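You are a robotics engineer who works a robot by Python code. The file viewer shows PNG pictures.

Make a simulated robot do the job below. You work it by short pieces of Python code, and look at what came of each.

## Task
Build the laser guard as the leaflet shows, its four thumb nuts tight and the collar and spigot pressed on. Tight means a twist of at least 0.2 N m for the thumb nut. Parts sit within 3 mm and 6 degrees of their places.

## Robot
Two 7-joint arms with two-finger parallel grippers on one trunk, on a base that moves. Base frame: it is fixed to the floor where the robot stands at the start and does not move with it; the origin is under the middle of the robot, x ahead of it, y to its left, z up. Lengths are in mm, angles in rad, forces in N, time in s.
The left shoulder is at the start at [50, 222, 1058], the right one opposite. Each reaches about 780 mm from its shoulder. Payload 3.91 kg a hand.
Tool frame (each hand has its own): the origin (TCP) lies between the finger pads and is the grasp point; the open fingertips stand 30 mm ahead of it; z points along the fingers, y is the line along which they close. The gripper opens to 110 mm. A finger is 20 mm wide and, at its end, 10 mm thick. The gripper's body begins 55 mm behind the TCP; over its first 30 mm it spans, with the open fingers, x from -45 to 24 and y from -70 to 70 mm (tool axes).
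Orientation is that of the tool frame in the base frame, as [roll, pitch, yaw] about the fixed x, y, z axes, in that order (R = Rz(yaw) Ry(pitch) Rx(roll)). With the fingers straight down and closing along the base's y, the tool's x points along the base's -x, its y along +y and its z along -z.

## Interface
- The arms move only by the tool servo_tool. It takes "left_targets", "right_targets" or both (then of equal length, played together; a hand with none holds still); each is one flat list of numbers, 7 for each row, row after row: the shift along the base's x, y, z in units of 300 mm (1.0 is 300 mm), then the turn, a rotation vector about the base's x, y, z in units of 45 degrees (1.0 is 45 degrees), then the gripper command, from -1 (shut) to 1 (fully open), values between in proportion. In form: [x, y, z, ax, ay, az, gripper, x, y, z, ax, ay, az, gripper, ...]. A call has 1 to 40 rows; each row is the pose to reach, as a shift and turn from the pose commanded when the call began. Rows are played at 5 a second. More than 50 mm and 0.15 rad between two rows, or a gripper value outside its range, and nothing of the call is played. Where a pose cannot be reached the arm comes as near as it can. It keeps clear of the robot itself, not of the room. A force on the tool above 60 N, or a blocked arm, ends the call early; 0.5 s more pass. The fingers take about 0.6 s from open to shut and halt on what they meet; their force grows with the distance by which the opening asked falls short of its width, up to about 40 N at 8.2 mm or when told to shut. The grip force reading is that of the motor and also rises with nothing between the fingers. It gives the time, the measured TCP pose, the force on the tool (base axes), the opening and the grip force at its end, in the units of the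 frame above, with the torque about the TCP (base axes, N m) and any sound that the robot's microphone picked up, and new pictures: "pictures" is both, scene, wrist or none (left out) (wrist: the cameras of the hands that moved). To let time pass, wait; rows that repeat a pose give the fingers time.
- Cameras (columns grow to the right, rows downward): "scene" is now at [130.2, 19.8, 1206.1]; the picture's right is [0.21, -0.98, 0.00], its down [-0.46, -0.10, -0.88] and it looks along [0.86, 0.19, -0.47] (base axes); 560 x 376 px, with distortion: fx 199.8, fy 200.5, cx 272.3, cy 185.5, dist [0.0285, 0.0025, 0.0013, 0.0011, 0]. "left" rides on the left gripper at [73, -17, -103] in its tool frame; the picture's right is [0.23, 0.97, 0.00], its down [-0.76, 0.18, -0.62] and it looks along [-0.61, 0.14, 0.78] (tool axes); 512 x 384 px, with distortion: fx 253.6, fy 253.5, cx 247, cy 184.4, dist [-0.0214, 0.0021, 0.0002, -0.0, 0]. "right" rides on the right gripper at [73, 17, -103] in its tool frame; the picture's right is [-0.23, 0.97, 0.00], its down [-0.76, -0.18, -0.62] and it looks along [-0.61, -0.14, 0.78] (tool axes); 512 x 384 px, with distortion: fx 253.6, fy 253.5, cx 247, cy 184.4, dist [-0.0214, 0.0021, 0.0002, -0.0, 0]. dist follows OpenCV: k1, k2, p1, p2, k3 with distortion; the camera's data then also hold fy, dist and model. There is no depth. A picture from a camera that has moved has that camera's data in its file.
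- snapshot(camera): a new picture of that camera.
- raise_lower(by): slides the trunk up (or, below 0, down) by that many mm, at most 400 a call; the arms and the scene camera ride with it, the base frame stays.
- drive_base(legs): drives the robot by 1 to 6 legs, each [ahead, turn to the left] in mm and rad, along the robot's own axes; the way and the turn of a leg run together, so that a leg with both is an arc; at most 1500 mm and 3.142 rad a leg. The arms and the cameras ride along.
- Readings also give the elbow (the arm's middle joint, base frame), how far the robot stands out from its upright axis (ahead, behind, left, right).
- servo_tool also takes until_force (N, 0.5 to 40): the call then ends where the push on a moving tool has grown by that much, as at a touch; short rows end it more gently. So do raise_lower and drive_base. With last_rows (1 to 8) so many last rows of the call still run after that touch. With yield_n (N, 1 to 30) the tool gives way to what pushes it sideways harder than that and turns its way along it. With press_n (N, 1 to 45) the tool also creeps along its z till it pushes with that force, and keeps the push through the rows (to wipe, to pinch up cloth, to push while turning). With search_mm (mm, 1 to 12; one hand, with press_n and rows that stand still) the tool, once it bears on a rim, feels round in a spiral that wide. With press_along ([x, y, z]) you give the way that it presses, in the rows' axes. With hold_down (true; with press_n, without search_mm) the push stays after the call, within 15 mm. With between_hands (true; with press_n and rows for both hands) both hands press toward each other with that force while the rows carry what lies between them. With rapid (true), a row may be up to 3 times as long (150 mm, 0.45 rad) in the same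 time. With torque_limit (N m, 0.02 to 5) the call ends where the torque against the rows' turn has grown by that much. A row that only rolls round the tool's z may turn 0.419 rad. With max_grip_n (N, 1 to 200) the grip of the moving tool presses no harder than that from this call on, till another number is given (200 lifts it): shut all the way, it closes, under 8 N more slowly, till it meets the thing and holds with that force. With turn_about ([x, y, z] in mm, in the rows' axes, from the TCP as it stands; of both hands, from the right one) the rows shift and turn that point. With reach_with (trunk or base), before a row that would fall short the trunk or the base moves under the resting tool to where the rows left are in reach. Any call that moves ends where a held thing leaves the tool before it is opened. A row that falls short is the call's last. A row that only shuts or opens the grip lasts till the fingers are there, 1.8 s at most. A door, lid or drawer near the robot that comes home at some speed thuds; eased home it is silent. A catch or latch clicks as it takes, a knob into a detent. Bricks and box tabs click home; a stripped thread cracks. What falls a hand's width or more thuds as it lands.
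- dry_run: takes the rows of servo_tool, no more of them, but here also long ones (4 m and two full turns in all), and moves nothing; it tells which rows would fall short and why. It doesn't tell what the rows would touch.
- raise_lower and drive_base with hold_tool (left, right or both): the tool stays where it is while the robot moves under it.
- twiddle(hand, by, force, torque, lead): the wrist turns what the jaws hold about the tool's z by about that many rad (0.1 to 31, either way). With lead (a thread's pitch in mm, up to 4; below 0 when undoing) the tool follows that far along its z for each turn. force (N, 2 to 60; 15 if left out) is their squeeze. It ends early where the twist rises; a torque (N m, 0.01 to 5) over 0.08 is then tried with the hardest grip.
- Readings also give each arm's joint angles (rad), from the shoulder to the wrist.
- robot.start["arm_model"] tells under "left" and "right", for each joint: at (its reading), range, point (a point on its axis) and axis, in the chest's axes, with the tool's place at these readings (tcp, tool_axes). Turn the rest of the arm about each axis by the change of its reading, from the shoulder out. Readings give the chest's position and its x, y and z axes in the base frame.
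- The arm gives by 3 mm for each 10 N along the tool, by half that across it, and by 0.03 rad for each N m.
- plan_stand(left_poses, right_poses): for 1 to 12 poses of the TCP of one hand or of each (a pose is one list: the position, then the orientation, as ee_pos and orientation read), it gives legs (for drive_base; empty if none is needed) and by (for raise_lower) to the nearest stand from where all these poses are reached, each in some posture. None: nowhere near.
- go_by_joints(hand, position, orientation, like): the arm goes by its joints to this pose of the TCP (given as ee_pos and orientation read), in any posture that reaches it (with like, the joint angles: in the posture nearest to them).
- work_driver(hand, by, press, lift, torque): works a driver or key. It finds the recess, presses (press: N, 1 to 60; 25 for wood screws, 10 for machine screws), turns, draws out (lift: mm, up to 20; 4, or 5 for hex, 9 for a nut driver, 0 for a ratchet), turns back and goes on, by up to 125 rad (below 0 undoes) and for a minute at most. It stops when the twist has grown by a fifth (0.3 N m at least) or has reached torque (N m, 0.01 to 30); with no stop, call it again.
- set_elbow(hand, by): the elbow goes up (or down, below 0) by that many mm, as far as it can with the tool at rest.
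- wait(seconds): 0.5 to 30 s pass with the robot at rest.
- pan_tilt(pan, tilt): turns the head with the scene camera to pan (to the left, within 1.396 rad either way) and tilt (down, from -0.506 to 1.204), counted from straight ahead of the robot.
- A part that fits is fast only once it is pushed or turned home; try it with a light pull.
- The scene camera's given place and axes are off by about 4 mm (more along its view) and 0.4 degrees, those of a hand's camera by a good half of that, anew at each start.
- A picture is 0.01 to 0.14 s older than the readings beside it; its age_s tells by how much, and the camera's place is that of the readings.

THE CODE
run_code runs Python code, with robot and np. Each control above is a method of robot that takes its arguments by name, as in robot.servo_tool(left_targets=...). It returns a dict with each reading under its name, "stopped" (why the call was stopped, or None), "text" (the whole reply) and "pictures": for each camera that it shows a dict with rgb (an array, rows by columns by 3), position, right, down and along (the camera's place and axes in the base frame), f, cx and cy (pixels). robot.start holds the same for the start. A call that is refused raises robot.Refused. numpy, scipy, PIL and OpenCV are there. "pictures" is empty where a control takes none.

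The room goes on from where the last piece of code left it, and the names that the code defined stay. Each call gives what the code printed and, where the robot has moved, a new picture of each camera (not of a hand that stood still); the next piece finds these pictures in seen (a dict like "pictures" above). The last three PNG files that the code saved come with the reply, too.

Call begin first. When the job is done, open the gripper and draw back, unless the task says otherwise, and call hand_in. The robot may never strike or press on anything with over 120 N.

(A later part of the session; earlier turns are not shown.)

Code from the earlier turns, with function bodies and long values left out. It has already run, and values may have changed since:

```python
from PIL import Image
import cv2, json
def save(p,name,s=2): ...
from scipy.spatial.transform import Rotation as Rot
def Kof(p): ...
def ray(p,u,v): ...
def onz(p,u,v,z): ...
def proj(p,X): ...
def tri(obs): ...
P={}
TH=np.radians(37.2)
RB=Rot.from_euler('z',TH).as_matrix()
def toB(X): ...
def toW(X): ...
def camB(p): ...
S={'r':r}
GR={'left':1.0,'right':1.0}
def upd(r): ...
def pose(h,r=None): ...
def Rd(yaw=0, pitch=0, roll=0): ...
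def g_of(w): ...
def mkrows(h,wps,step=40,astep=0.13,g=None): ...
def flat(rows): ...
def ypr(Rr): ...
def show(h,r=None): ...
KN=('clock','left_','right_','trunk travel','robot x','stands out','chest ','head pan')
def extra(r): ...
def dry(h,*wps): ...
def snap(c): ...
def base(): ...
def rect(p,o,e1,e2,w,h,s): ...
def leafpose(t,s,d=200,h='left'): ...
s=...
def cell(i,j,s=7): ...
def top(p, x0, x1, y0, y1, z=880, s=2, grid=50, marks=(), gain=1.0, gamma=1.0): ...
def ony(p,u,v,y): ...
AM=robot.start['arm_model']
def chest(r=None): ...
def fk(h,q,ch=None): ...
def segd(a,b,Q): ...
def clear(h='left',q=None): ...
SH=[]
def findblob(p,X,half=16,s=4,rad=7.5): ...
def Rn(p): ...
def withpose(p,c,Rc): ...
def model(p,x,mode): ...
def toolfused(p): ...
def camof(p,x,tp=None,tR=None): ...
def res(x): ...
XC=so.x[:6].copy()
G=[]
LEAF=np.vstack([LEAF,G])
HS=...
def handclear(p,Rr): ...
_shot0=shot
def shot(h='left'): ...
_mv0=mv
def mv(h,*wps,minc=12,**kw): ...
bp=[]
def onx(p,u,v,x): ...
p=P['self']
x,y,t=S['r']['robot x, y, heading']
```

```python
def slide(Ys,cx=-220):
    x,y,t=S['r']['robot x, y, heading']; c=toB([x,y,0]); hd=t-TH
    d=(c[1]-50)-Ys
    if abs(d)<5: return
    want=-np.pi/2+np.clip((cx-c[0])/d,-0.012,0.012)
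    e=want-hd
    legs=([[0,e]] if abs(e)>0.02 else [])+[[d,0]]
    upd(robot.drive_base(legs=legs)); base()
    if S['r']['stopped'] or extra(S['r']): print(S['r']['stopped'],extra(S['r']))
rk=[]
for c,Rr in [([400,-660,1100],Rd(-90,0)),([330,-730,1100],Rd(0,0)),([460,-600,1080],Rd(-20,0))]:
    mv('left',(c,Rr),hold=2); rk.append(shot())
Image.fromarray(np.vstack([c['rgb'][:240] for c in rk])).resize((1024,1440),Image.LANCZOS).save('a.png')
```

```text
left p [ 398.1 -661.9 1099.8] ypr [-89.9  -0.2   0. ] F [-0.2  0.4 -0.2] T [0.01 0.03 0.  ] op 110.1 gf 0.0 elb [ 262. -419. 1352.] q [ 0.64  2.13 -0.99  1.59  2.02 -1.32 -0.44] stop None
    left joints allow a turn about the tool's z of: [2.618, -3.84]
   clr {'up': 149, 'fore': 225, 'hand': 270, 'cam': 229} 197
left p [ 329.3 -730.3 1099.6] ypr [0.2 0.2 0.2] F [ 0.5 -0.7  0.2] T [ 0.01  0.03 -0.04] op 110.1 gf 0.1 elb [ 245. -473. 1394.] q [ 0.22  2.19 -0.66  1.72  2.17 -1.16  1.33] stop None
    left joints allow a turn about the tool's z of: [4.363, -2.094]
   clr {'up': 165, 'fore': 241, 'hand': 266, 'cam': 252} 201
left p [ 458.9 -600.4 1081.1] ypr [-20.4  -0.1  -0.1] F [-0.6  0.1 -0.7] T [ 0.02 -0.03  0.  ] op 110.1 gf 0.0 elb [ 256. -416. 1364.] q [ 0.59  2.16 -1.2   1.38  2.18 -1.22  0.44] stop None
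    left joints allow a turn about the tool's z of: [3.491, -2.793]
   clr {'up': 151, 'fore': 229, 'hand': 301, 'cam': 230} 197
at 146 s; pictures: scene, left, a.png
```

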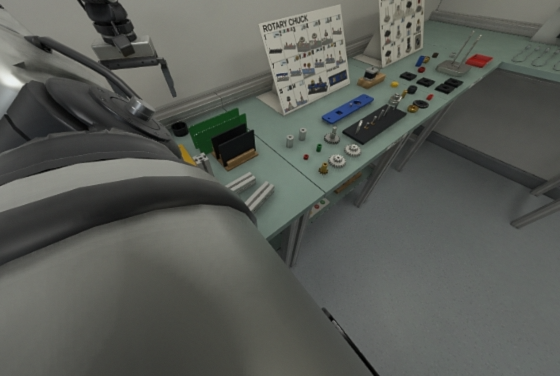

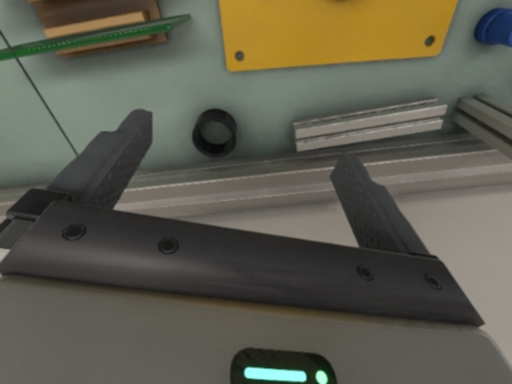

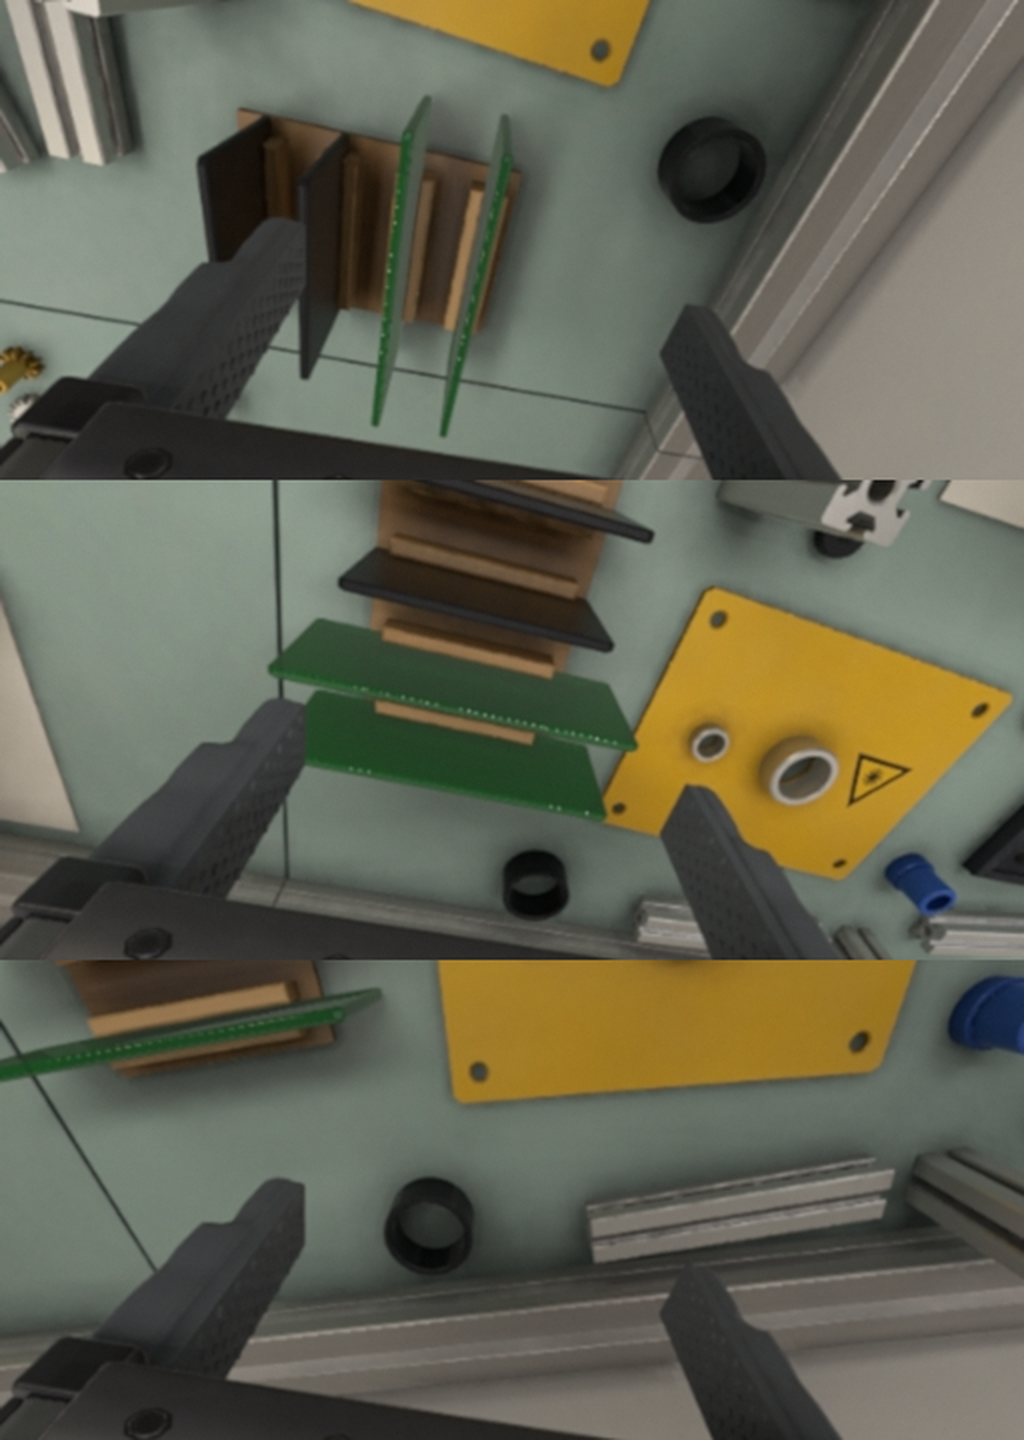

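```python
mv('left',([400,-560,1130],Rd(-10,0)),quiet=True)
slide(-130)
show('left')
tl=[]
for c,Rr in [([340,-180,1090],Rd(0,0)),([340,-215,1090],Rd(90,0)),([342,-130,1090],Rd(-90,0)),([390,-180,1090],Rd(-175,0)),([490,-40,1080],Rd(-90,0)),([480,-70,1070],Rd(-10,0))]:
    mv('left',(c,Rr),hold=2); tl.append(shot())
Image.fromarray(np.vstack([np.hstack([c['rgb'][:240] for c in tl[i:i+2]]) for i in (0,2,4)])).resize((1536,1080),Image.LANCZOS).save('a.png')
```

```text
base [-221.9 -146.6    0. ] -90.83 chest z 1232.8 [-474.0, 9.0] [382.0, 293.0, 674.0, 526.0]
stopped in leg 1: the robot was blocked (the scanner: something stands in the base's way); the commanded pose is now the measured one stops so far: 1 | stopped in leg 1: the robot was blocked (the scanner: something stands in the base's way); the commanded pose is now the measured one
left p [ 405.7 -265.5 1130.4] ypr [-9.8 -0.  -0. ] F [0.3 1.3 0. ] T [ 0.04 -0.02  0.01] op 110.1 gf 0.0 elb [ 207.  -78. 1415.] q [ 0.62  2.46 -1.24  1.7   2.26 -1.19  0.64] stop stopped in leg 1: the robot was blocked (the scanner: something stands in the base's way); the commanded pose is now the measured one
    stops so far: 1 | stopped in leg 1: the robot was blocked (the scanner: something stands in the base's way); the commanded pose is now the measured one
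left p [ 343.9 -185.4 1090.8] ypr [-0.7 -0.1 -0.1] F [-0.4  0.   0.5] T [-0.03 -0.    0.02] op 110.1 gf 0.1 elb [ 184.   24. 1159.] q [ 1.9   2.56 -1.4   2.02  1.47 -2.01  0.98] stop None
    left hand out of reach, approached as far as the arm can: row 3 (row 3: joint 2, 6 at its end (1 is at the shoulder); short by 6.0 mm and 0.0 rad) | left joints allow a turn about the tool's z of: [3.84, -1.92] | stops so far: 1
   clr {'up': 76, 'fore': 99, 'hand': 174, 'cam': 111} 78
left p [ 338.5 -213.4 1091.7] ypr [90.4 -0.1  0. ] F [0.3 0.5 0.5] T [-0.01 -0.03  0.02] op 110.1 gf 0.0 elb [ 191.   31. 1232.] q [ 1.58  2.53 -1.4   2.04  1.65 -1.74  2.68] stop None
    left joints allow a turn about the tool's z of: [5.585, -0.349] | stops so far: 1
   clr {'up': 105, 'fore': 131, 'hand': 168, 'cam': 191} 86
left p [ 341.6 -203.3 1092.5] ypr [111.5   0.4   0.3] F [ 0.   0.  -0.5] T [ 0.03 -0.01  0.01] op 110.1 gf 0.0 elb [ 187.   36. 1244.] q [ 1.53  2.56 -1.4   2.03  1.67 -1.7   3.01] stop None
    left hand out of reach, approached as far as the arm can: row 4 (row 4: joint 2, 7 at its end (1 is at the shoulder); short by 4.0 mm and 0.122 rad) | left joints allow a turn about the tool's z of: [5.934, 0.0] | stops so far: 1
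   clr {'up': 115, 'fore': 140, 'hand': 173, 'cam': 221} 90
left p [ 341.6 -203.4 1092.3] ypr [111.9   0.5   0.3] F [0.4 0.5 0.1] T [0.01 0.03 0.  ] op 110.1 gf 0.0 elb [ 185.   36. 1244.] q [ 1.53  2.56 -1.4   2.03  1.67 -1.7   3.02] stop None
    left hand out of reach, approached as far as the arm can: row 1 (row 1: joint 2, 7 at its end (1 is at the shoulder); short by 4.0 mm and 0.122 rad) | left joints allow a turn about the tool's z of: [5.934, 0.0] | stops so far: 1
   clr {'up': 115, 'fore': 140, 'hand': 173, 'cam': 221} 90
left p [ 342.5 -203.2 1091. ] ypr [111.9   0.5   0.3] F [-0.1 -0.1 -0.8] T [0.01 0.01 0.  ] op 110.1 gf 0.1 elb [ 187.   38. 1246.] q [ 1.53  2.56 -1.4   2.02  1.67 -1.7   3.01] stop None
    left hand out of reach, approached as far as the arm can: row 1 (row 1: joint 2, 7 at its end (1 is at the shoulder); short by 9.0 mm and 0.122 rad) | left joints allow a turn about the tool's z of: [5.934, 0.0] | stops so far: 1
   clr {'up': 115, 'fore': 141, 'hand': 175, 'cam': 224} 90
left p [ 482.   -69.4 1070.2] ypr [-9.7 -0.3  0.1] F [-0.  -0.4 -0.7] T [ 0.04 -0.    0.  ] op 110.1 gf 0.0 elb [ 209.   16. 1230.] q [ 1.56  2.46 -1.45  1.25  1.54 -1.69  0.2 ] stop None
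    left joints allow a turn about the tool's z of: [3.142, -2.793] | stops so far: 1
   clr {'up': 94, 'fore': 144, 'hand': 312, 'cam': 239} 207
at 164 s; pictures: scene, right, left, a.png
```

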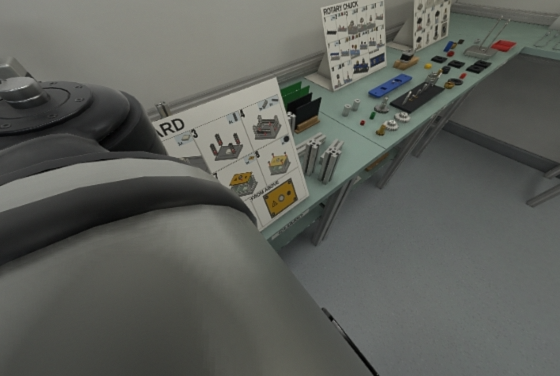

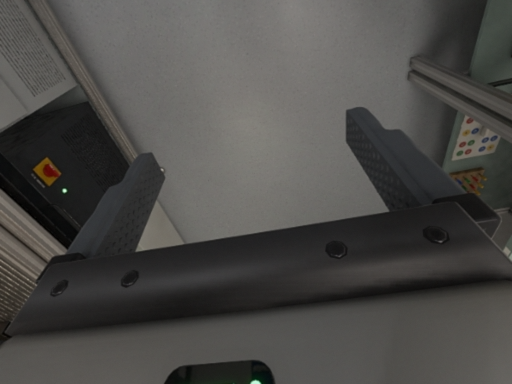

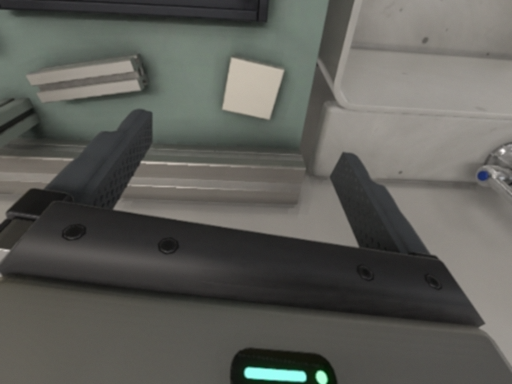

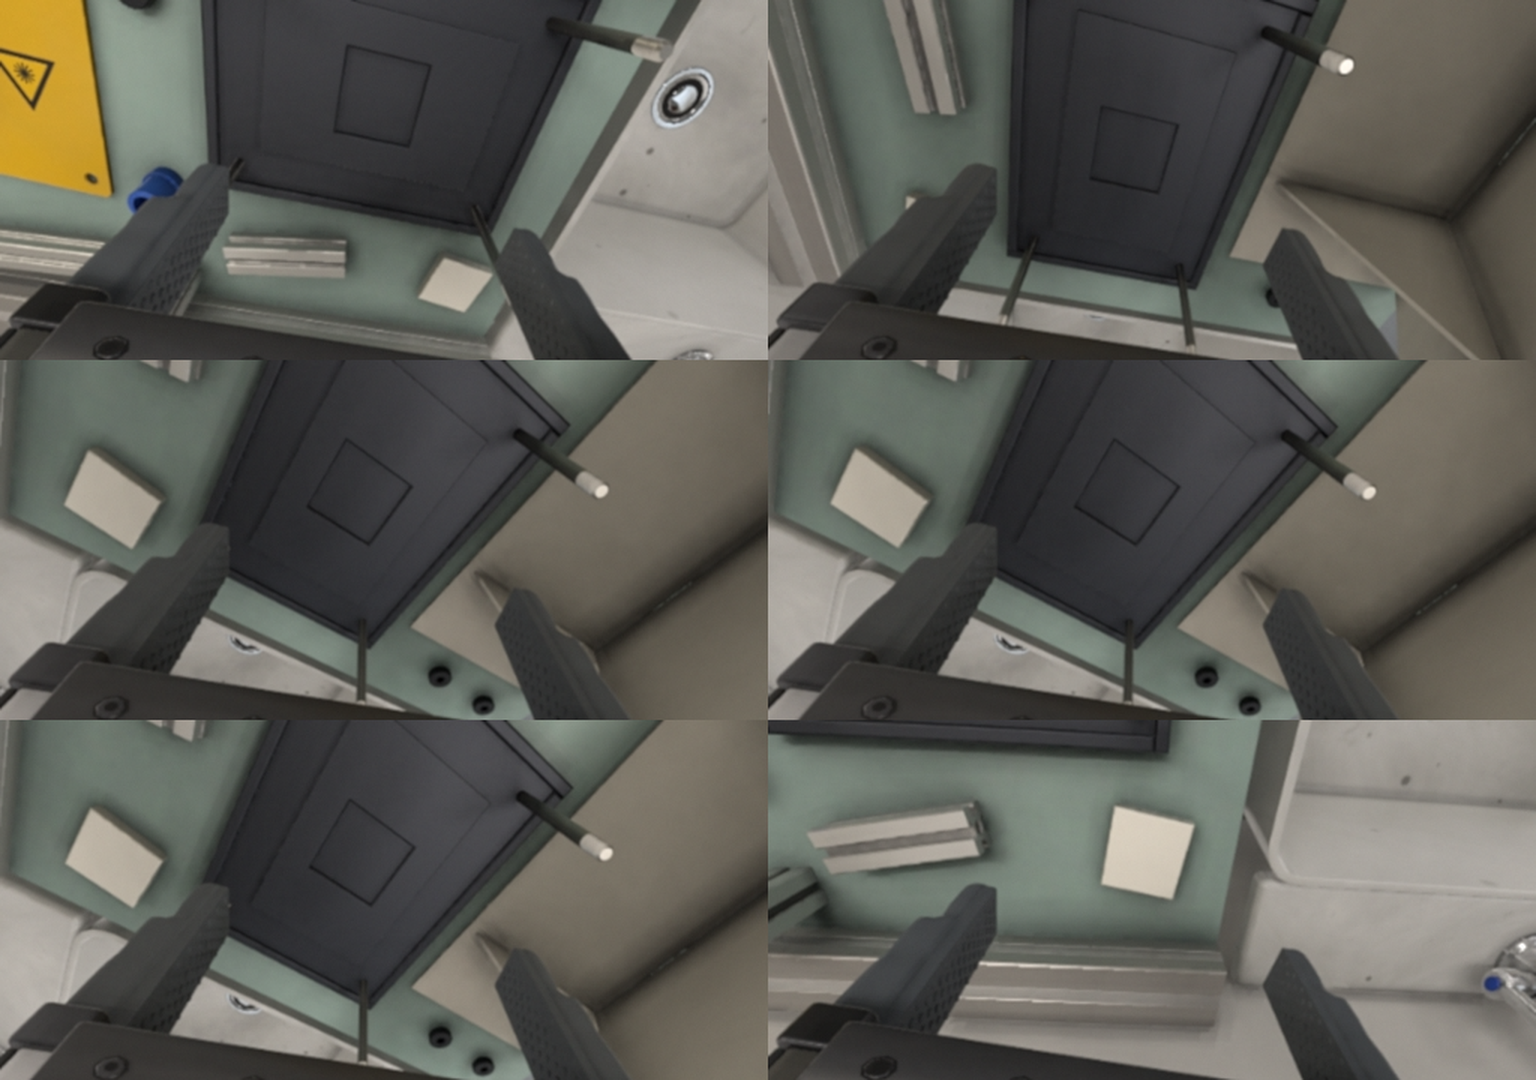

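```python
LO,HI=np.array(AM['left']['range']).T
_ax=np.array(AM['left']['axis']);_ax/=np.linalg.norm(_ax,axis=1)[:,None];_pt=np.array(AM['left']['point']);_at=np.array(AM['left']['at'])
_K=[np.array([[0,-a[2],a[1]],[a[2],0,-a[0]],[-a[1],a[0],0]]) for a in _ax];_K2=[k@k for k in _K];_tcp=np.array(AM['left']['tcp']);_ta=np.array(AM['left']['tool_axes']).T
def fkl(q,ch):
    c,A=ch;Rc=A;t=c.copy();pts=np.zeros((7,3));axs=np.zeros((7,3))
    for i in range(7):
        pts[i]=Rc@_pt[i]+t;axs[i]=Rc@_ax[i];d=q[i]-_at[i]
        Rc=Rc@(np.eye(3)+np.sin(d)*_K[i]+(1-np.cos(d))*_K2[i]);t=pts[i]-Rc@_pt[i]
    return Rc@_tcp+t,Rc@_ta,pts,axs
def iksolve(q,p,Rr,ch,it=20):
    q=np.array(q,float)
    for k in range(it):
        t,Rt,pts,axs=fkl(q,ch)
        e=np.r_[(p-t)/1000,0.3*Rot.from_matrix(Rr@Rt.T).as_rotvec()]
        if np.abs(e).max()<2e-4: break
        J=np.vstack([np.cross(axs,(t-pts)/1000).T,0.3*axs.T])
        dq=J.T@np.linalg.solve(J@J.T+1e-4*np.eye(6),e); q+=dq*min(1,0.2/np.abs(dq).max())
    return q,np.abs(e).max()*1000
def predict(q,wps,ch=None,stp=15):
    ch=ch or chest(); q=np.array(q,float); p0,R0_=fkl(q,ch)[:2]; out=[]
    for p,Rr in wps:
        p=p0 if p is None else np.array(p,float); Rr=R0_ if Rr is None else Rr
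        rv=Rot.from_matrix(Rr@R0_.T).as_rotvec(); n=int(max(1,np.linalg.norm(p-p0)/stp,np.linalg.norm(rv)/0.1))
        for t in np.arange(1,n+1)/n:
            q,e=iksolve(q,p0+(p-p0)*t,Rot.from_rotvec(rv*t).as_matrix()@R0_,ch); pts=fkl(q,ch)[2]
            out.append((q.copy(),e,segd(pts[1],pts[3],LEAF),segd(pts[3],pts[5],LEAF),pts[3]))
        p0,R0_=p,Rr
    return out
def stand(cx,cy,hd,z=1233): return np.array([cx,cy,z],float),Rot.from_euler('z',hd,degrees=True).as_matrix()
ch=stand(-222.2,-434.7,-90.77)
for q0,p,Rr,q1 in [([0.58,2.39,-0.69,1.48,2.23,-1.69,-0.38],[400,-660,1100],Rd(-90),rk[0]['q']),(rk[0]['q'],[330,-730,1100],Rd(0),rk[1]['q']),(rk[1]['q'],[460,-600,1080],Rd(-20),rk[2]['q'])]:
    print(predict(q0,[(p,Rr)],ch)[-1][0].round(2),np.round(q1,2))
ch=stand(-193.6,-460.7,-40.4,1236)
for q0,p,Rr,q1 in [([2.02,1.02,-2.02,1.61,1.8,-1.51,1.23],[340,-200,1150],Rd(0),bp[0]['q']),(bp[0]['q'],[340,-180,1085],Rd(0),bp[1]['q']),(bp[1]['q'],[340,-170,1085],Rd(-90),bp[2]['q']),(bp[2]['q'],[400,-180,1085],Rd(-175),bp[3]['q']),([2.29,0.58,-2.15,1.49,2.16,-1.51,1.06],[347,-503,1110],Rd(0),[2.16,1.03,-2.13,1.76,1.85,-1.48,1.34])]:
    print(predict(q0,[(p,Rr)],ch)[-1][0].round(2),np.round(q1,2))
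```

```text
[ 0.63  2.13 -0.99  1.58  2.03 -1.31 -0.45] [ 0.64  2.13 -0.99  1.59  2.02 -1.32 -0.44]
[ 0.23  2.17 -0.65  1.71  2.15 -1.18  1.34] [ 0.22  2.19 -0.66  1.72  2.17 -1.16  1.33]
[ 0.57  2.16 -1.2   1.39  2.19 -1.2   0.45] [ 0.59  2.16 -1.2   1.38  2.18 -1.22  0.44]
[ 2.35  1.89 -1.76  1.84  1.48 -2.16  0.65] [ 1.92  1.88 -1.46  1.83  1.58 -2.02  0.65]
[ 1.87  2.   -1.62  1.86  1.52 -1.82  0.57] [ 1.74  2.   -1.56  1.86  1.56 -1.75  0.57]
[ 1.74  2.01 -1.54  1.84  1.55 -1.77 -1.03] [ 1.61  2.   -1.45  1.83  1.6  -1.73 -1.04]
[ 1.6   1.82 -1.47  1.6   1.57 -1.71 -2.57] [ 1.54  1.81 -1.4   1.59  1.58 -1.71 -2.57]
[ 2.33  0.96 -2.38  1.75  1.95 -1.37  1.29] [ 2.16  1.03 -2.13  1.76  1.85 -1.48  1.34]
at 164 s; pictures: none, as the robot has not moved
```

```python
def manifold(p,Rr,ch,seed):
    q,e=iksolve(seed,np.array(p,float),Rr,ch,100)
    if e>1: return []
    out=[];npv=None
    for k in range(110):
        t,Rt,pts,axs=fkl(q,ch); J=np.vstack([np.cross(axs,(t-pts)/1000).T,0.3*axs.T]); n=np.linalg.svd(J)[2][-1]
        if npv is not None and n@npv<0: n=-n
        npv=n; q,e=iksolve(q+0.12*n,np.array(p,float),Rr,ch)
        qq=(q+np.pi)%(2*np.pi)-np.pi
        m=np.minimum(qq-LO,HI-qq)[:6]; pts=fkl(q,ch)[2]
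        out.append((m.min(),min(segd(pts[1],pts[3],LEAF)-5,segd(pts[3],pts[5],LEAF)),qq))
    return out
TG=[(268,-82,1000),(268,-282,1000),(268,-180,935),(268,-82,1170),(268,-282,1170),(410,-82,1170),(410,-282,1000),(340,-82,935)]
B1=[2.16,1.03,-2.13,1.76,1.85,-1.48,0];B2=[0.64,2.13,-0.99,1.59,2.02,-1.32,0]
for st in [(-150,-400,-15),(-170,-330,-20),(-200,-250,-40),(-230,-170,-60),(-250,-80,-60),(-255,0,-90),(-255,80,-90)]:
    ch=stand(*st,1237)
    for nm,sd in(('B1',B1),('B2',B2)):
        row=[]
        for tg in TG:
            ms=[m for m in manifold(tg,Rd(0),ch,sd) if (m[2][0]>1.57)==(nm=='B1')]
            if not ms: row.append('  none  ');continue
            b=max(ms,key=lambda m:min(m[0]/0.25,(m[1]-50)/45)); row.append('%5.2f/%3d'%(b[0],b[1]))
        print(st,nm,' '.join(row))
```

```text
(-150, -400, -15) B1  0.46/ 87  0.38/103  0.09/ 58  0.25/225  0.46/181  0.36/196  0.41/123  0.33/107
(-150, -400, -15) B2  0.36/104  0.42/ 82  0.44/ 43  0.43/219  0.33/183  0.44/187  0.56/ 75  0.70/104
(-170, -330, -20) B1  0.31/ 97  0.41/106  0.12/ 74  0.20/227  0.50/182  0.35/182  0.45/117  0.48/126
(-170, -330, -20) B2  0.40/ 95  0.51/ 92  0.46/ 62  0.48/222  0.24/180  0.42/191  0.59/ 84  0.63/125
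(-200, -250, -40) B1  0.28/101  0.46/106  0.11/ 72  0.03/174  0.40/154  0.45/192  0.38/113  0.08/138
(-200, -250, -40) B2  0.28/102  0.46/ 99  0.37/ 78  0.36/202  0.44/164  0.51/185  0.59/ 88  0.59/147
(-230, -170, -60) B1  0.25/ 96  0.38/106  0.10/ 75  0.03/172  0.19/123  0.01/142  0.44/147  0.56/143
(-230, -170, -60) B2  0.25/104  0.46/100  0.36/ 95  0.30/189  0.49/163  0.45/180  0.59/ 90  0.56/150
(-250, -80, -60) B1  0.36/107  0.61/106  0.32/ 93  0.03/208  0.37/176  0.57/203  0.44/121  0.60/157
(-250, -80, -60) B2  0.36/107  0.58/106  0.56/ 92  0.44/229  0.44/183  0.41/213  0.58/104  0.71/157
(-255, 0, -90) B1  0.04/106  0.57/106  0.44/ 85 -0.02/191  0.02/110  0.00/165  0.59/ 98  0.22/151
(-255, 0, -90) B2  0.12/107  0.63/106  0.50/ 94  0.09/202  0.46/181  0.28/191  0.54/146  0.41/150
(-255, 80, -90) B1  0.32/107  0.59/106  0.58/ 95  0.03/217  0.45/229  0.02/203  0.45/121  0.45/162
(-255, 80, -90) B2  0.33/107  0.58/106  0.66/ 96  0.28/230  0.51/201  0.40/232  0.59/108  0.54/160
at 164 s; pictures: none, as the robot has not moved
```

```python
def check(wps,verbose=False,q=None,ch=None):
    out=predict(S['r']['left_joint angles'] if q is None else q,wps,ch)
    Q=np.array([o[0] for o in out]); M=np.minimum(Q-LO,HI-Q); M[:,3]+=0.06
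    i,j=np.unravel_index(M.argmin(),M.shape)
    d=dict(margin=round(float(M.min()),2),joint=int(j+1),err=round(max(o[1] for o in out),1),up=round(min(o[2] for o in out)),fore=round(min(o[3] for o in out)),q=Q[-1].round(2).tolist(),elb=out[-1][4].round().tolist())
    if verbose: print(d)
    return d
def mv(h,*wps,minc=12,mm=0.06,armc=80,**kw):
    p0,R0_=pose(h)
    for p,Rr in wps:
        p=p0 if p is None else np.array(p,float); Rr=R0_ if Rr is None else Rr
        rv=Rot.from_matrix(Rr@R0_.T).as_rotvec()
        for t in np.linspace(0,1,12)[1:]:
            c=handclear(p0+(p-p0)*t,Rot.from_rotvec(rv*t).as_matrix()@R0_)
            assert c>minc,('hand near leaflet',c,p0+(p-p0)*t)
        p0,R0_=p,Rr
    if h=='left':
        d=check(wps); assert d['margin']>mm and d['err']<2 and min(d['up'],d['fore'])>armc,d
    r=_mv0(h,*wps,**kw)
    if h=='left':
        c=clear()
        if not kw.get('quiet') or min(c['up'],c['fore'])<90: print('   clr',c,round(handclear(*pose(h))))
    if kw.get('quiet') and not r['stopped'] and extra(r): print('   ',extra(r))
    return r
KN=KN+('left joints allow','right joints allow','stops so far')
check([([480,-200,1130],Rd(-10))],True)
upd(robot.set_elbow(hand='left',by=120));show('left');print(clear())
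check([([450,-330,1150],Rd(-10))],True)
```

```text
{'margin': 0.13, 'joint': 2, 'err': np.float64(0.0), 'up': 93, 'fore': 143, 'q': [1.44, 2.23, -1.25, 1.31, 1.59, -1.81, 0.51], 'elb': [251.0, -38.0, 1253.0]}
left p [ 482.1  -69.3 1069.9] ypr [-9.5 -0.4  0.1] F [-0.3  0.5  0. ] T [-0.01  0.01  0.  ] op 110.1 gf 0.1 elb [ 208.  -23. 1344.] q [ 0.97  2.44 -1.74  1.25  2.22 -1.24  0.06] stop None
{'up': 150, 'fore': 211, 'hand': 312, 'cam': 239}
{'margin': 0.12, 'joint': 2, 'err': np.float64(0.0), 'up': 152, 'fore': 214, 'q': [0.46, 2.26, -0.99, 1.36, 2.27, -1.36, 0.64], 'elb': [243.0, -134.0, 1387.0]}
at 166 s; pictures: scene
```

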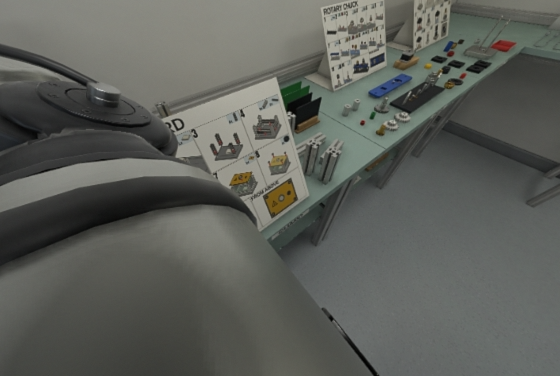

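```python
def bpose():
    x,y,t=S['r']['robot x, y, heading']; return toB([x,y,0])[:2],t-TH
def travel_pt(z=1180):
    c,hd=bpose(); return np.r_[c+330*np.array([np.cos(hd),np.sin(hd)])+590*np.array([-np.sin(hd),np.cos(hd)]),z]
def wrap(a): return (a+np.pi)%(2*np.pi)-np.pi
def drv(legs):
    r=upd(robot.drive_base(legs=[[float(a),float(b)] for a,b in legs]))
    if r['stopped'] or extra(r): print('DRIVE',r['stopped'],extra(r))
    assert not r['stopped']
def goto(cx,cy,hd):
    c,h0=bpose(); d=np.array([cx,cy])-c; L=np.linalg.norm(d)
    if L>8:
        a=np.arctan2(d[1],d[0])
        if abs(wrap(a+np.pi/2))>np.pi/2: a=wrap(a+np.pi);L=-L
        assert -105<np.degrees(a)<-55,np.degrees(a)
        if abs(wrap(a-h0))>0.01: drv([[0,wrap(a-h0)]])
        c,h0=bpose()
        if abs(wrap(a-h0)*L)>6: drv([[0,wrap(a-h0)]])
        drv([[L,0]])
    c,h0=bpose()
    if abs(wrap(np.radians(hd)-h0))>0.02: drv([[0,wrap(np.radians(hd)-h0)]])
    base()
mv('left',([470,-200,1150],None),(travel_pt(),Rd(-30)))
drv([[40,0]])
goto(-258,-85,-60)
show('left');print(clear())
```

```text
left p [ 360.8 -485.1 1177.9] ypr [-30.    0.2   0.1] F [ 0.2 -0.2  0.9] T [0.01 0.04 0.  ] op 110.1 gf 0.0 elb [ 239. -225. 1401.] q [-0.02  2.24 -0.37  1.37  2.31 -1.4   0.67] stop None
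   clr {'up': 163, 'fore': 264, 'hand': 192, 'cam': 178} 145
base [-252.8  -88.9    0. ] -60.12 chest z 1224.3 [-467.0, 16.0] [396.0, 293.0, 633.0, 526.0]
left p [ 414.8  -79.3 1179.1] ypr [0.8 0.2 0. ] F [-1.  -0.5 -0.3] T [0.01 0.01 0.  ] op 110.1 gf 0.1 elb [ 179.   83. 1404.] q [-0.01  2.24 -0.37  1.37  2.31 -1.4   0.67] stop None
{'up': 220, 'fore': 286, 'hand': 249, 'cam': 218}
at 175 s; pictures: scene, right, left
```

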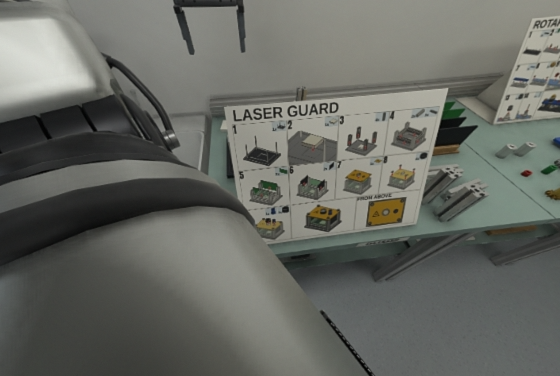

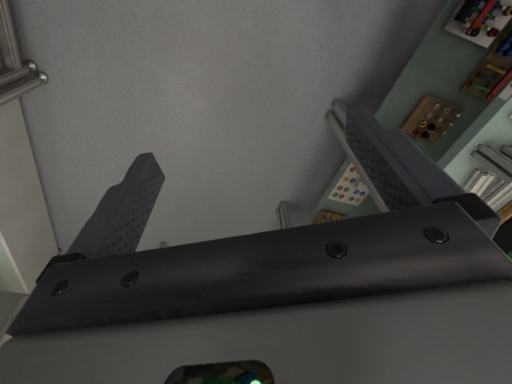

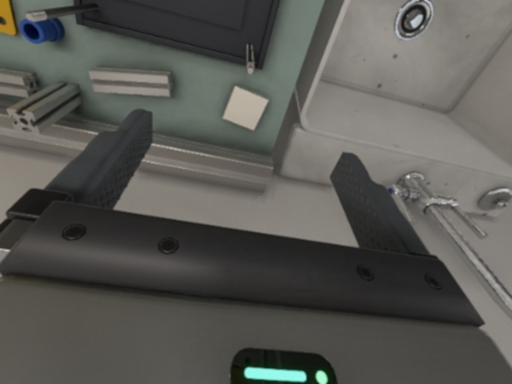

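```python
def upmax():
    u=S['r']['trunk travel left (down, up)'][1]
    if u>6: upd(robot.raise_lower(by=u-2))
upmax()
sv=[]
for c,Rr in [([470,-70,1040+30],Rd(0)),([490,-20,1070],Rd(-90)),([342,-110,1080],Rd(-90)),([400,-180,1080],Rd(-150)),([342,-180,1080],Rd(-60)),([320,-180,1080],Rd(0)),([342,-250,1080],Rd(75))]:
    mv('left',(c,Rr),hold=2); sv.append(shot())
Image.fromarray(np.vstack([np.hstack([c['rgb'][:240] for c in (sv+sv)[i:i+2]]) for i in (0,2,4,6)])).resize((1536,1440),Image.LANCZOS).save('a.png')
```

```text
left p [ 470.1  -69.3 1070.5] ypr [0.2 0.1 0.1] F [-0.3 -0.1  0.6] T [ 0.   -0.01 -0.03] op 110.1 gf 0.0 elb [ 226.   64. 1342.] q [-0.37  2.   -0.21  1.16  2.21 -1.24  0.56] stop None
   clr {'up': 202, 'fore': 247, 'hand': 301, 'cam': 228} 196
left p [ 488.4  -19.3 1070.8] ypr [-90.2   0.2   0. ] F [ 0.  -0.3  1. ] T [-0.02 -0.02 -0.03] op 110.1 gf 0.0 elb [ 229.   95. 1306.] q [-0.21  1.82 -0.16  1.04  1.98 -1.39 -1.09] stop None
   clr {'up': 198, 'fore': 251, 'hand': 328, 'cam': 338} 244
left p [ 341.  -110.8 1078.5] ypr [-90.   -0.3   0. ] F [-0.1 -0.8  0.5] T [ 0.04  0.03 -0.02] op 110.1 gf 0.1 elb [ 191.  115. 1369.] q [ 0.14  2.05 -0.46  1.82  1.99 -1.2  -0.51] stop None
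   clr {'up': 222, 'fore': 201, 'hand': 172, 'cam': 169} 88
left p [ 402.5 -180.  1082.5] ypr [-1.502e+02  1.000e-01 -3.000e-01] F [ 0.4 -0.1  1. ] T [0.02 0.01 0.01] op 110.1 gf 0.0 elb [ 231.   42. 1336.] q [-0.54  2.    0.23  1.41  2.   -1.32 -1.63] stop None
   clr {'up': 189, 'fore': 215, 'hand': 234, 'cam': 291} 164
left p [ 342.  -179.  1078.1] ypr [-59.6  -0.    0.3] F [-1.   0.2 -0.3] T [ 0.04 -0.01 -0.02] op 110.1 gf 0.1 elb [ 213.   51. 1388.] q [-0.3   2.13 -0.09  1.72  2.08 -1.12  0.1 ] stop None
   clr {'up': 213, 'fore': 203, 'hand': 171, 'cam': 123} 91
left p [ 320.7 -179.8 1081.1] ypr [-0.2  0.1 -0.5] F [ 0.9 -0.7  0.3] T [-0.01 -0.03  0.  ] op 110.1 gf 0.0 elb [ 191.   31. 1417.] q [-0.27  2.28 -0.21  1.81  2.24 -0.98  1.09] stop None
   clr {'up': 222, 'fore': 194, 'hand': 150, 'cam': 85} 53
Traceback (most recent call last):
  File "code34", line 8, in <module>
    mv('left',(c,Rr),hold=2); sv.append(shot())
    ~~^^^^^^^^^^^^^^^^^^^^^^
  File "code32", line 19, in mv
    d=check(wps); assert d['margin']>mm and d['err']<2 and min(d['up'],d['fore'])>armc,d
                         ^^^^^^^^^^^^^^^^^^^^^^^^^^^^^^^^^^^^^^^^^^^^^^^^^^^^^^^^^^^^^
AssertionError: {'margin': -0.01, 'joint': 2, 'err': np.float64(0.2), 'up': 215, 'fore': 195, 'q': [-0.6, 2.58, -0.16, 1.55, 2.69, -0.91, 2.17], 'elb': [180.0, -75.0, 1433.0]}
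at 190 s; pictures: scene, right, left
```

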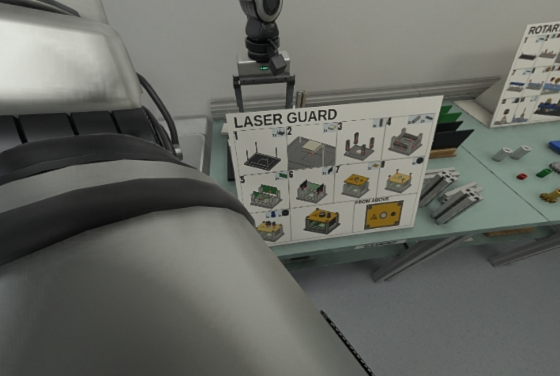

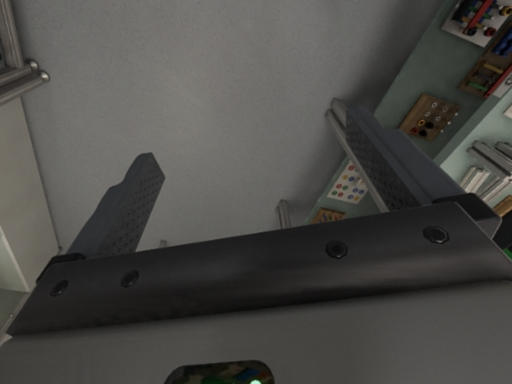

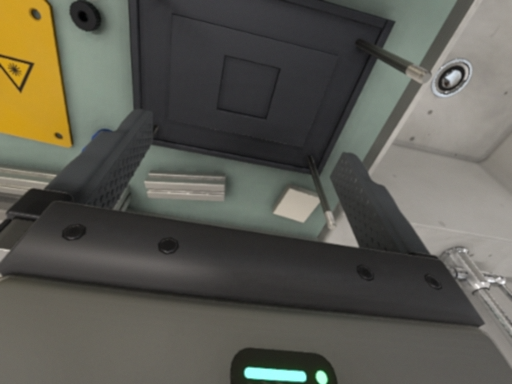

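```python
def swivel(q=None):
    pts=fkl(S['r']['left_joint angles'] if q is None else q,chest())[2]; s,e,w=pts[1],pts[3],pts[5]
    a=(w-s)/np.linalg.norm(w-s); v=(e-s)-a*((e-s)@a); up=np.array([0,0,1.])-a*a[2]; upn=np.linalg.norm(up); up/=upn; lf=np.cross(up,a)
    return np.degrees(np.arctan2(v@lf,v@up)),np.linalg.norm(v)*upn
def elbow(target=48,tol=8):
    sw,rad=swivel()
    if abs(sw-target)>tol:
        dz=rad*(np.cos(np.radians(target))-np.cos(np.radians(sw)))
        if abs(dz)>8: upd(robot.set_elbow(hand='left',by=float(dz))); print('elbow',round(sw),'->',round(swivel()[0]),np.round(S['r']['left_joint angles'],2))
elbow()
def fixp(p):
    if 'tf' in p: return p
    tf,Rf=toolfused(p); q=camof(p,XC,tf,Rf); q['tf'],q['Rf']=tf,Rf; return q
views=[bp[1],bp[2],bp[3],tl[0],tl[1],tl[2],sv[2],sv[3],sv[4],sv[5]]
def sheet(ims,n):
    ims=[np.array(i) for i in ims]
    while len(ims)%n: ims.append(ims[0]*0)
    return Image.fromarray(np.vstack([np.hstack(ims[i:i+n]) for i in range(0,len(ims),n)]))
sheet([top(p,300,380,-220,-140,z=896,s=4.5,grid=20,gain=2.5) for p in views],4).save('a.png')
```

```text
at 190 s; pictures: a.png
```

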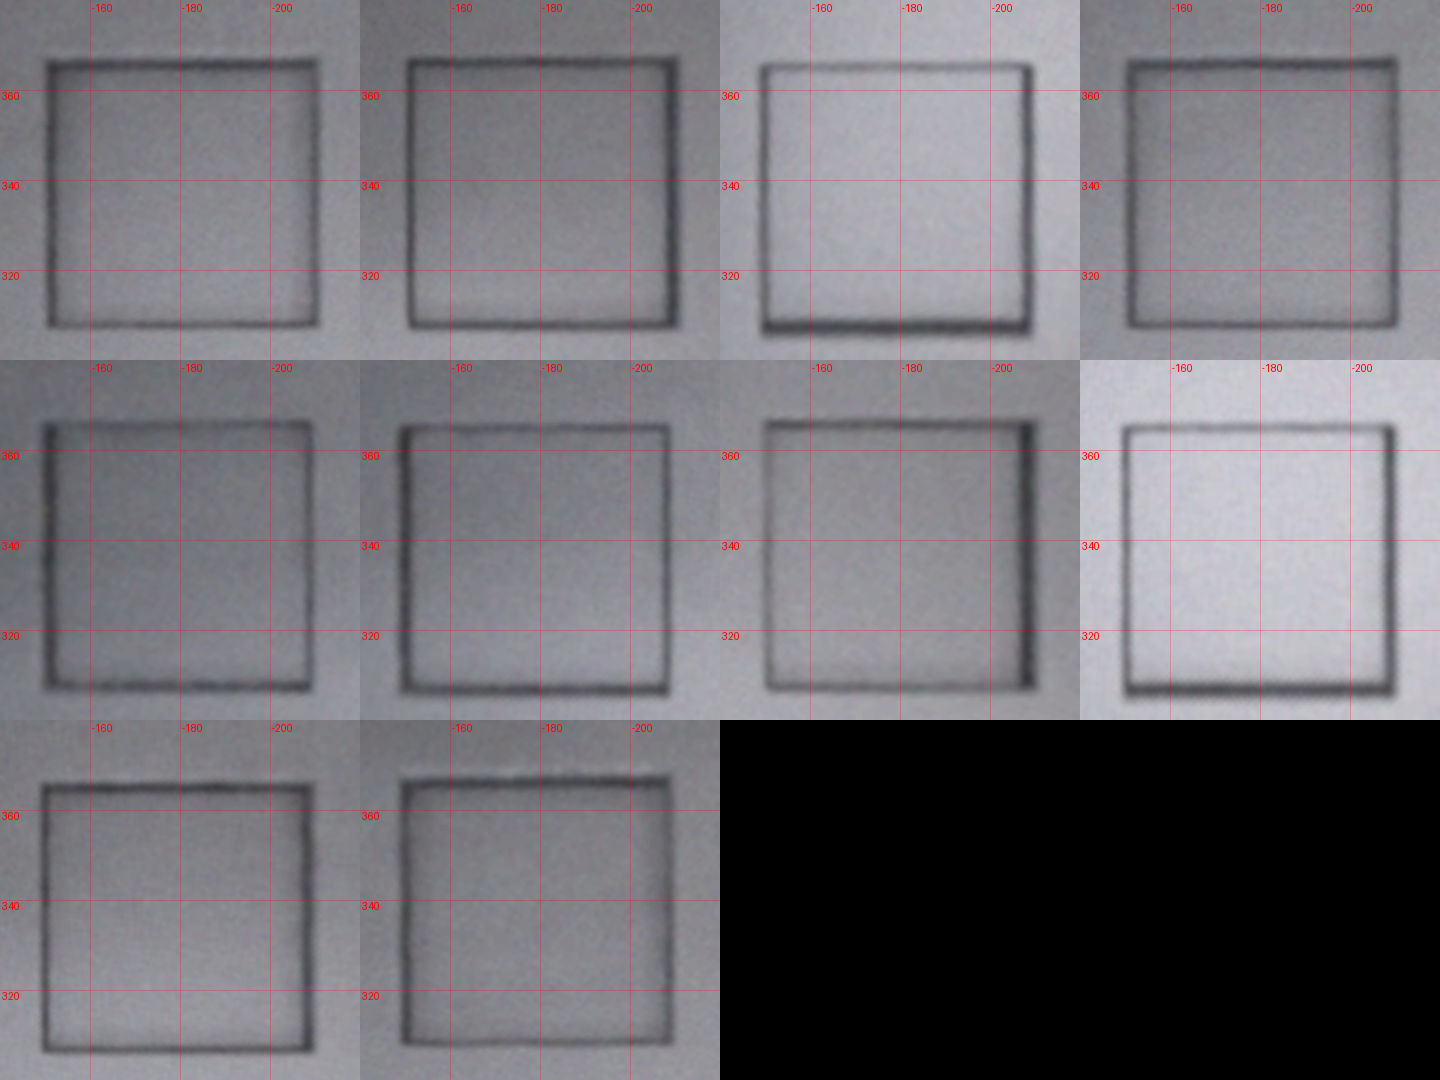

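```python
def vis(p,X,m=5):
    u,v=proj(p,X)[0]
    if (np.array(X)-p['position'])@p['along']<20: return False
    if not(m<u<512-m and m<v<205+(u-60)*0.135-m): return False
    if cv2.pointPolygonTest(np.array([[153,110],[135,108],[50,190],[60,205],[115,210],[152,145]],'f4'),(float(u),float(v)),True)>-2: return False
    if cv2.pointPolygonTest(np.array([[343,151],[357,155],[430,255],[358,248],[330,176]],'f4'),(float(u),float(v)),True)>-2: return False
    return True
allv=[fixp(p) for p in SH if p['hand']=='left']
ST={'FL':(267,-79.7),'FR':(267,-279.7),'BL':(407,-79.7),'BR':(407,-279.7)}
ims=[]
for k,(x,y) in ST.items():
    vs=[p for p in allv if vis(p,[x,y,1016])]; vs=sorted(vs,key=lambda p:np.linalg.norm(p['position']-[x,y,1016]))[:6]
    print(k,[p['id'] for p in vs],[(p['position']-[x,y,1016]).round().tolist() for p in vs])
    row=[top(p,round(x)-15,round(x)+15,round(y)-15,round(y)+15,z=1016,s=8,grid=5) for p in vs]
    ims+=row+[np.zeros((240,240,3),'u1')]*(6-len(row))
sheet(ims,6).save('a.png')
vs=[tl[5],sv[0],sv[1],tl[2]]
sheet([top(p,450,540,-110,-20,z=890,s=6,grid=10) for p in vs],2).save('b.png')
```

```text
FL [49, 52, 35, 41, 50, 34] [[57.0, 42.0, 165.0], [-20.0, -117.0, 167.0], [-2.0, -119.0, 170.0], [3.0, -122.0, 177.0], [192.0, -49.0, 168.0], [-1.0, -137.0, 236.0]]
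FR [42, 43, 44, 45, 51, 36] [[89.0, -9.0, 177.0], [118.0, 13.0, 177.0], [119.0, 13.0, 177.0], [121.0, 14.0, 176.0], [21.0, 155.0, 164.0], [58.0, 185.0, 172.0]]
BL [47, 49, 37, 51, 35, 52] [[-11.0, -8.0, 156.0], [-83.0, 42.0, 165.0], [65.0, -77.0, 170.0], [-119.0, -45.0, 164.0], [-142.0, -119.0, 170.0], [-160.0, -117.0, 167.0]]
BR [37, 36, 34, 25, 24, 26] [[65.0, 123.0, 170.0], [-82.0, 185.0, 172.0], [-141.0, 63.0, 236.0], [-101.0, -220.0, 154.0], [-121.0, -220.0, 156.0], [-102.0, -238.0, 155.0]]
at 190 s; pictures: a.png, b.png
```

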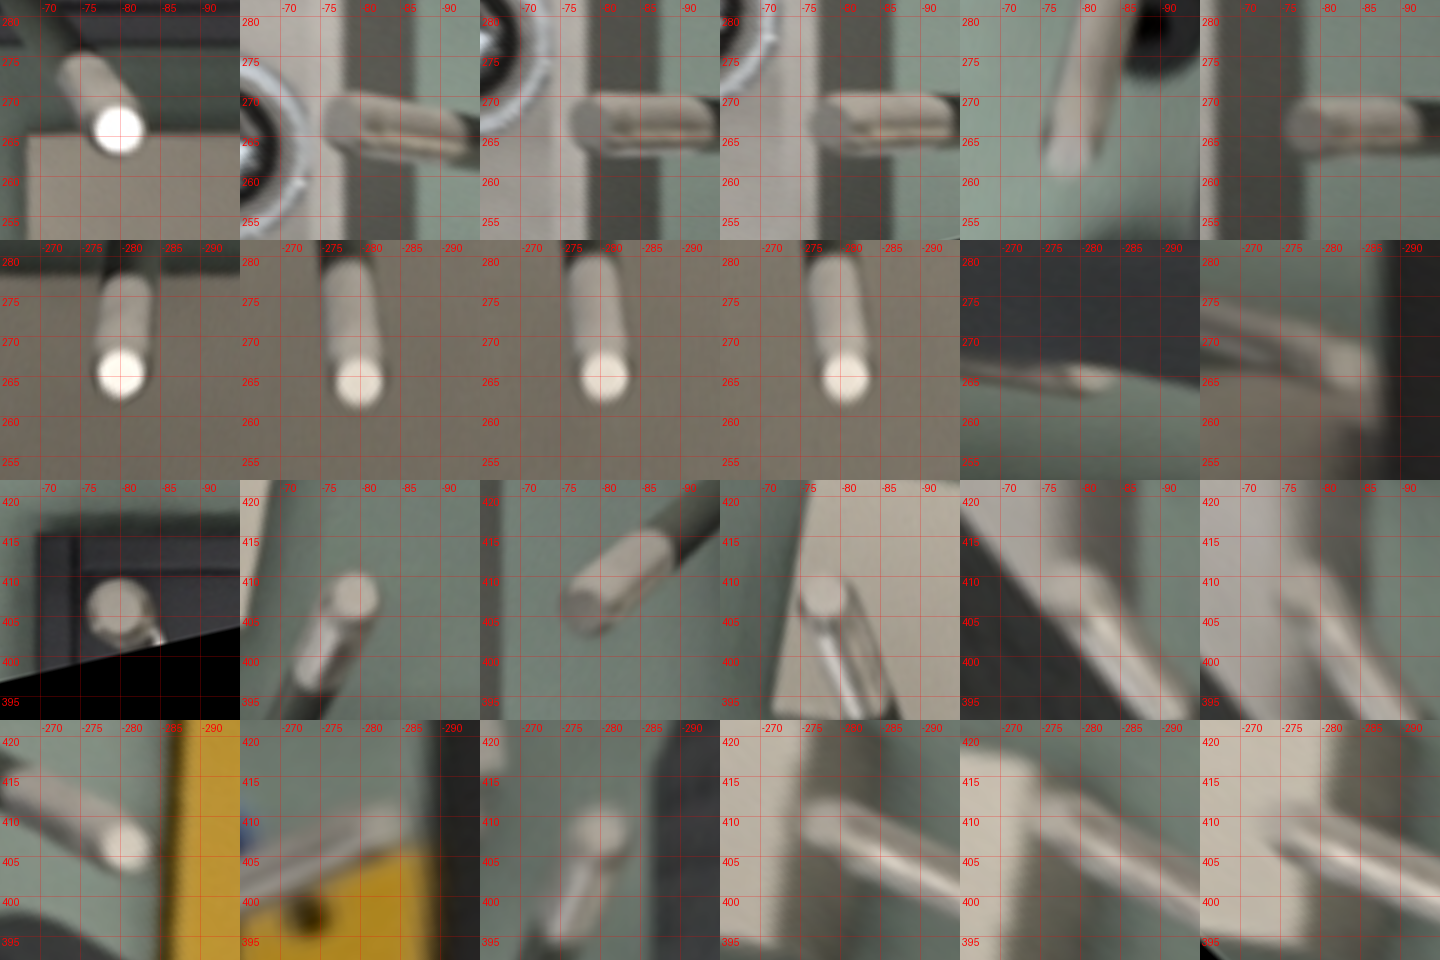

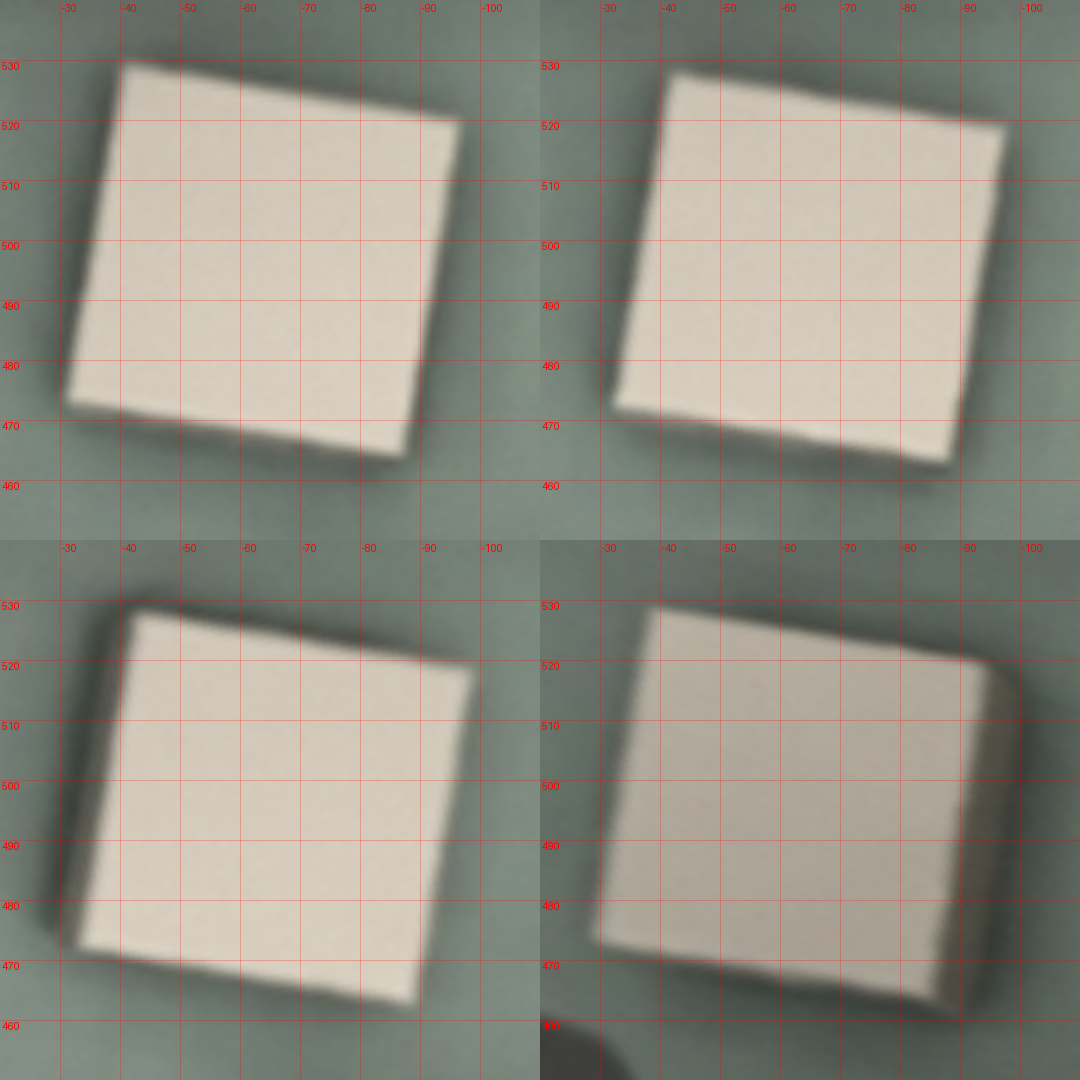

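```python
def grip(w,h='left',**kw):
    GR[h]=g_of(w); r=upd(robot.servo_tool(**{h+'_targets':[0,0,0,0,0,0,GR[h]]*2},**kw)); print('grip op',r[h+'_opening'],'gf',r[h+'_gripper_force'],'F',(np.array(r[h+'_ft_force'])@RB).round(1),r['stopped'] or '',extra(r)); return r
def rel(d,step=40,rv=(0,0,0),hold=0,h='left',quiet=False,astep=0.13,**kw):
    d=np.array(d,float); rv=np.array(rv,float); n=int(max(1,np.ceil(np.linalg.norm(d)/step-1e-9),np.ceil(np.linalg.norm(rv)/astep)))
    rows=[list(RB@d*(i/n)/300)+list(RB@rv*(i/n)/(np.pi/4))+[GR[h]] for i in range(1,n+1)]; rows+=[rows[-1]]*hold
    assert len(rows)<=40
    r=upd(robot.servo_tool(**{h+'_targets':flat(rows)},**kw))
    if not quiet: brief(h)
    return r
def brief(h='left'):
    r=S['r'];p,Rr=pose(h)
    print(' p',p.round(1),'ypr',ypr(Rr).round(1),'F',(np.array(r[h+'_ft_force'])@RB).round(1),'T',(np.array(r[h+'_ft_torque'])@RB).round(2),'op',r[h+'_opening'],'|',r['stopped'] or '',extra(r) if extra(r)!=r['stopped'] else '')
def fine(p,Rr=None,tol=0.7,n=3,verbose=True):
    # closed loop on the fused reading
    for i in range(n+1):
        s=shot(); e=np.array(p,float)-s['tf']; er=np.zeros(3) if Rr is None else Rot.from_matrix(Rr@s['Rf'].T).as_rotvec()
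        if (np.abs(e[:2]).max()<tol and abs(e[2])<1.5 and np.abs(er).max()<0.006) or i==n: break
        rel(e*0.9,rv=er*0.9,hold=2,quiet=True)
    if verbose: print('fine',s['tf'].round(1),ypr(s['Rf']).round(2),'after',i)
    return s
mv('left',([400,-150,1090],Rd(-50)),([495,-135,1060],Rd(-90)),g=-1)
elbow()
mv('left',([495,-135,930],Rd(-90)),hold=1)
s=fine([495,-135,925],Rd(-90))
r=rel([0,0,-20],step=1,until_force=3)
r=upd(robot.wait(seconds=0.5));brief();s=shot();print(s['tf']);P['closed']=s
rel([0,0,40])
```

```text
left p [ 493.5 -136.2 1058.2] ypr [-90.3  -0.1   0.3] F [0.2 0.6 0.1] T [ 0.01 -0.01  0.  ] op 0.1 gf 31.2 elb [ 248.    6. 1315.] q [-0.88  2.05  0.32  0.92  2.2  -1.3  -0.99] stop None
   clr {'up': 169, 'fore': 210, 'hand': 322, 'cam': 307} 241
Traceback (most recent call last):
  File "code37", line 24, in <module>
    mv('left',([495,-135,930],Rd(-90)),hold=1)
    ~~^^^^^^^^^^^^^^^^^^^^^^^^^^^^^^^^^^^^^^^^
  File "code32", line 19, in mv
    d=check(wps); assert d['margin']>mm and d['err']<2 and min(d['up'],d['fore'])>armc,d
                         ^^^^^^^^^^^^^^^^^^^^^^^^^^^^^^^^^^^^^^^^^^^^^^^^^^^^^^^^^^^^^
AssertionError: {'margin': -0.24, 'joint': 1, 'err': np.float64(0.0), 'up': 120, 'fore': 150, 'q': [-1.39, 2.1, 0.47, 0.76, 2.41, -1.06, -1.1], 'elb': [259.0, -30.0, 1249.0]}
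at 192 s; pictures: scene, left
```

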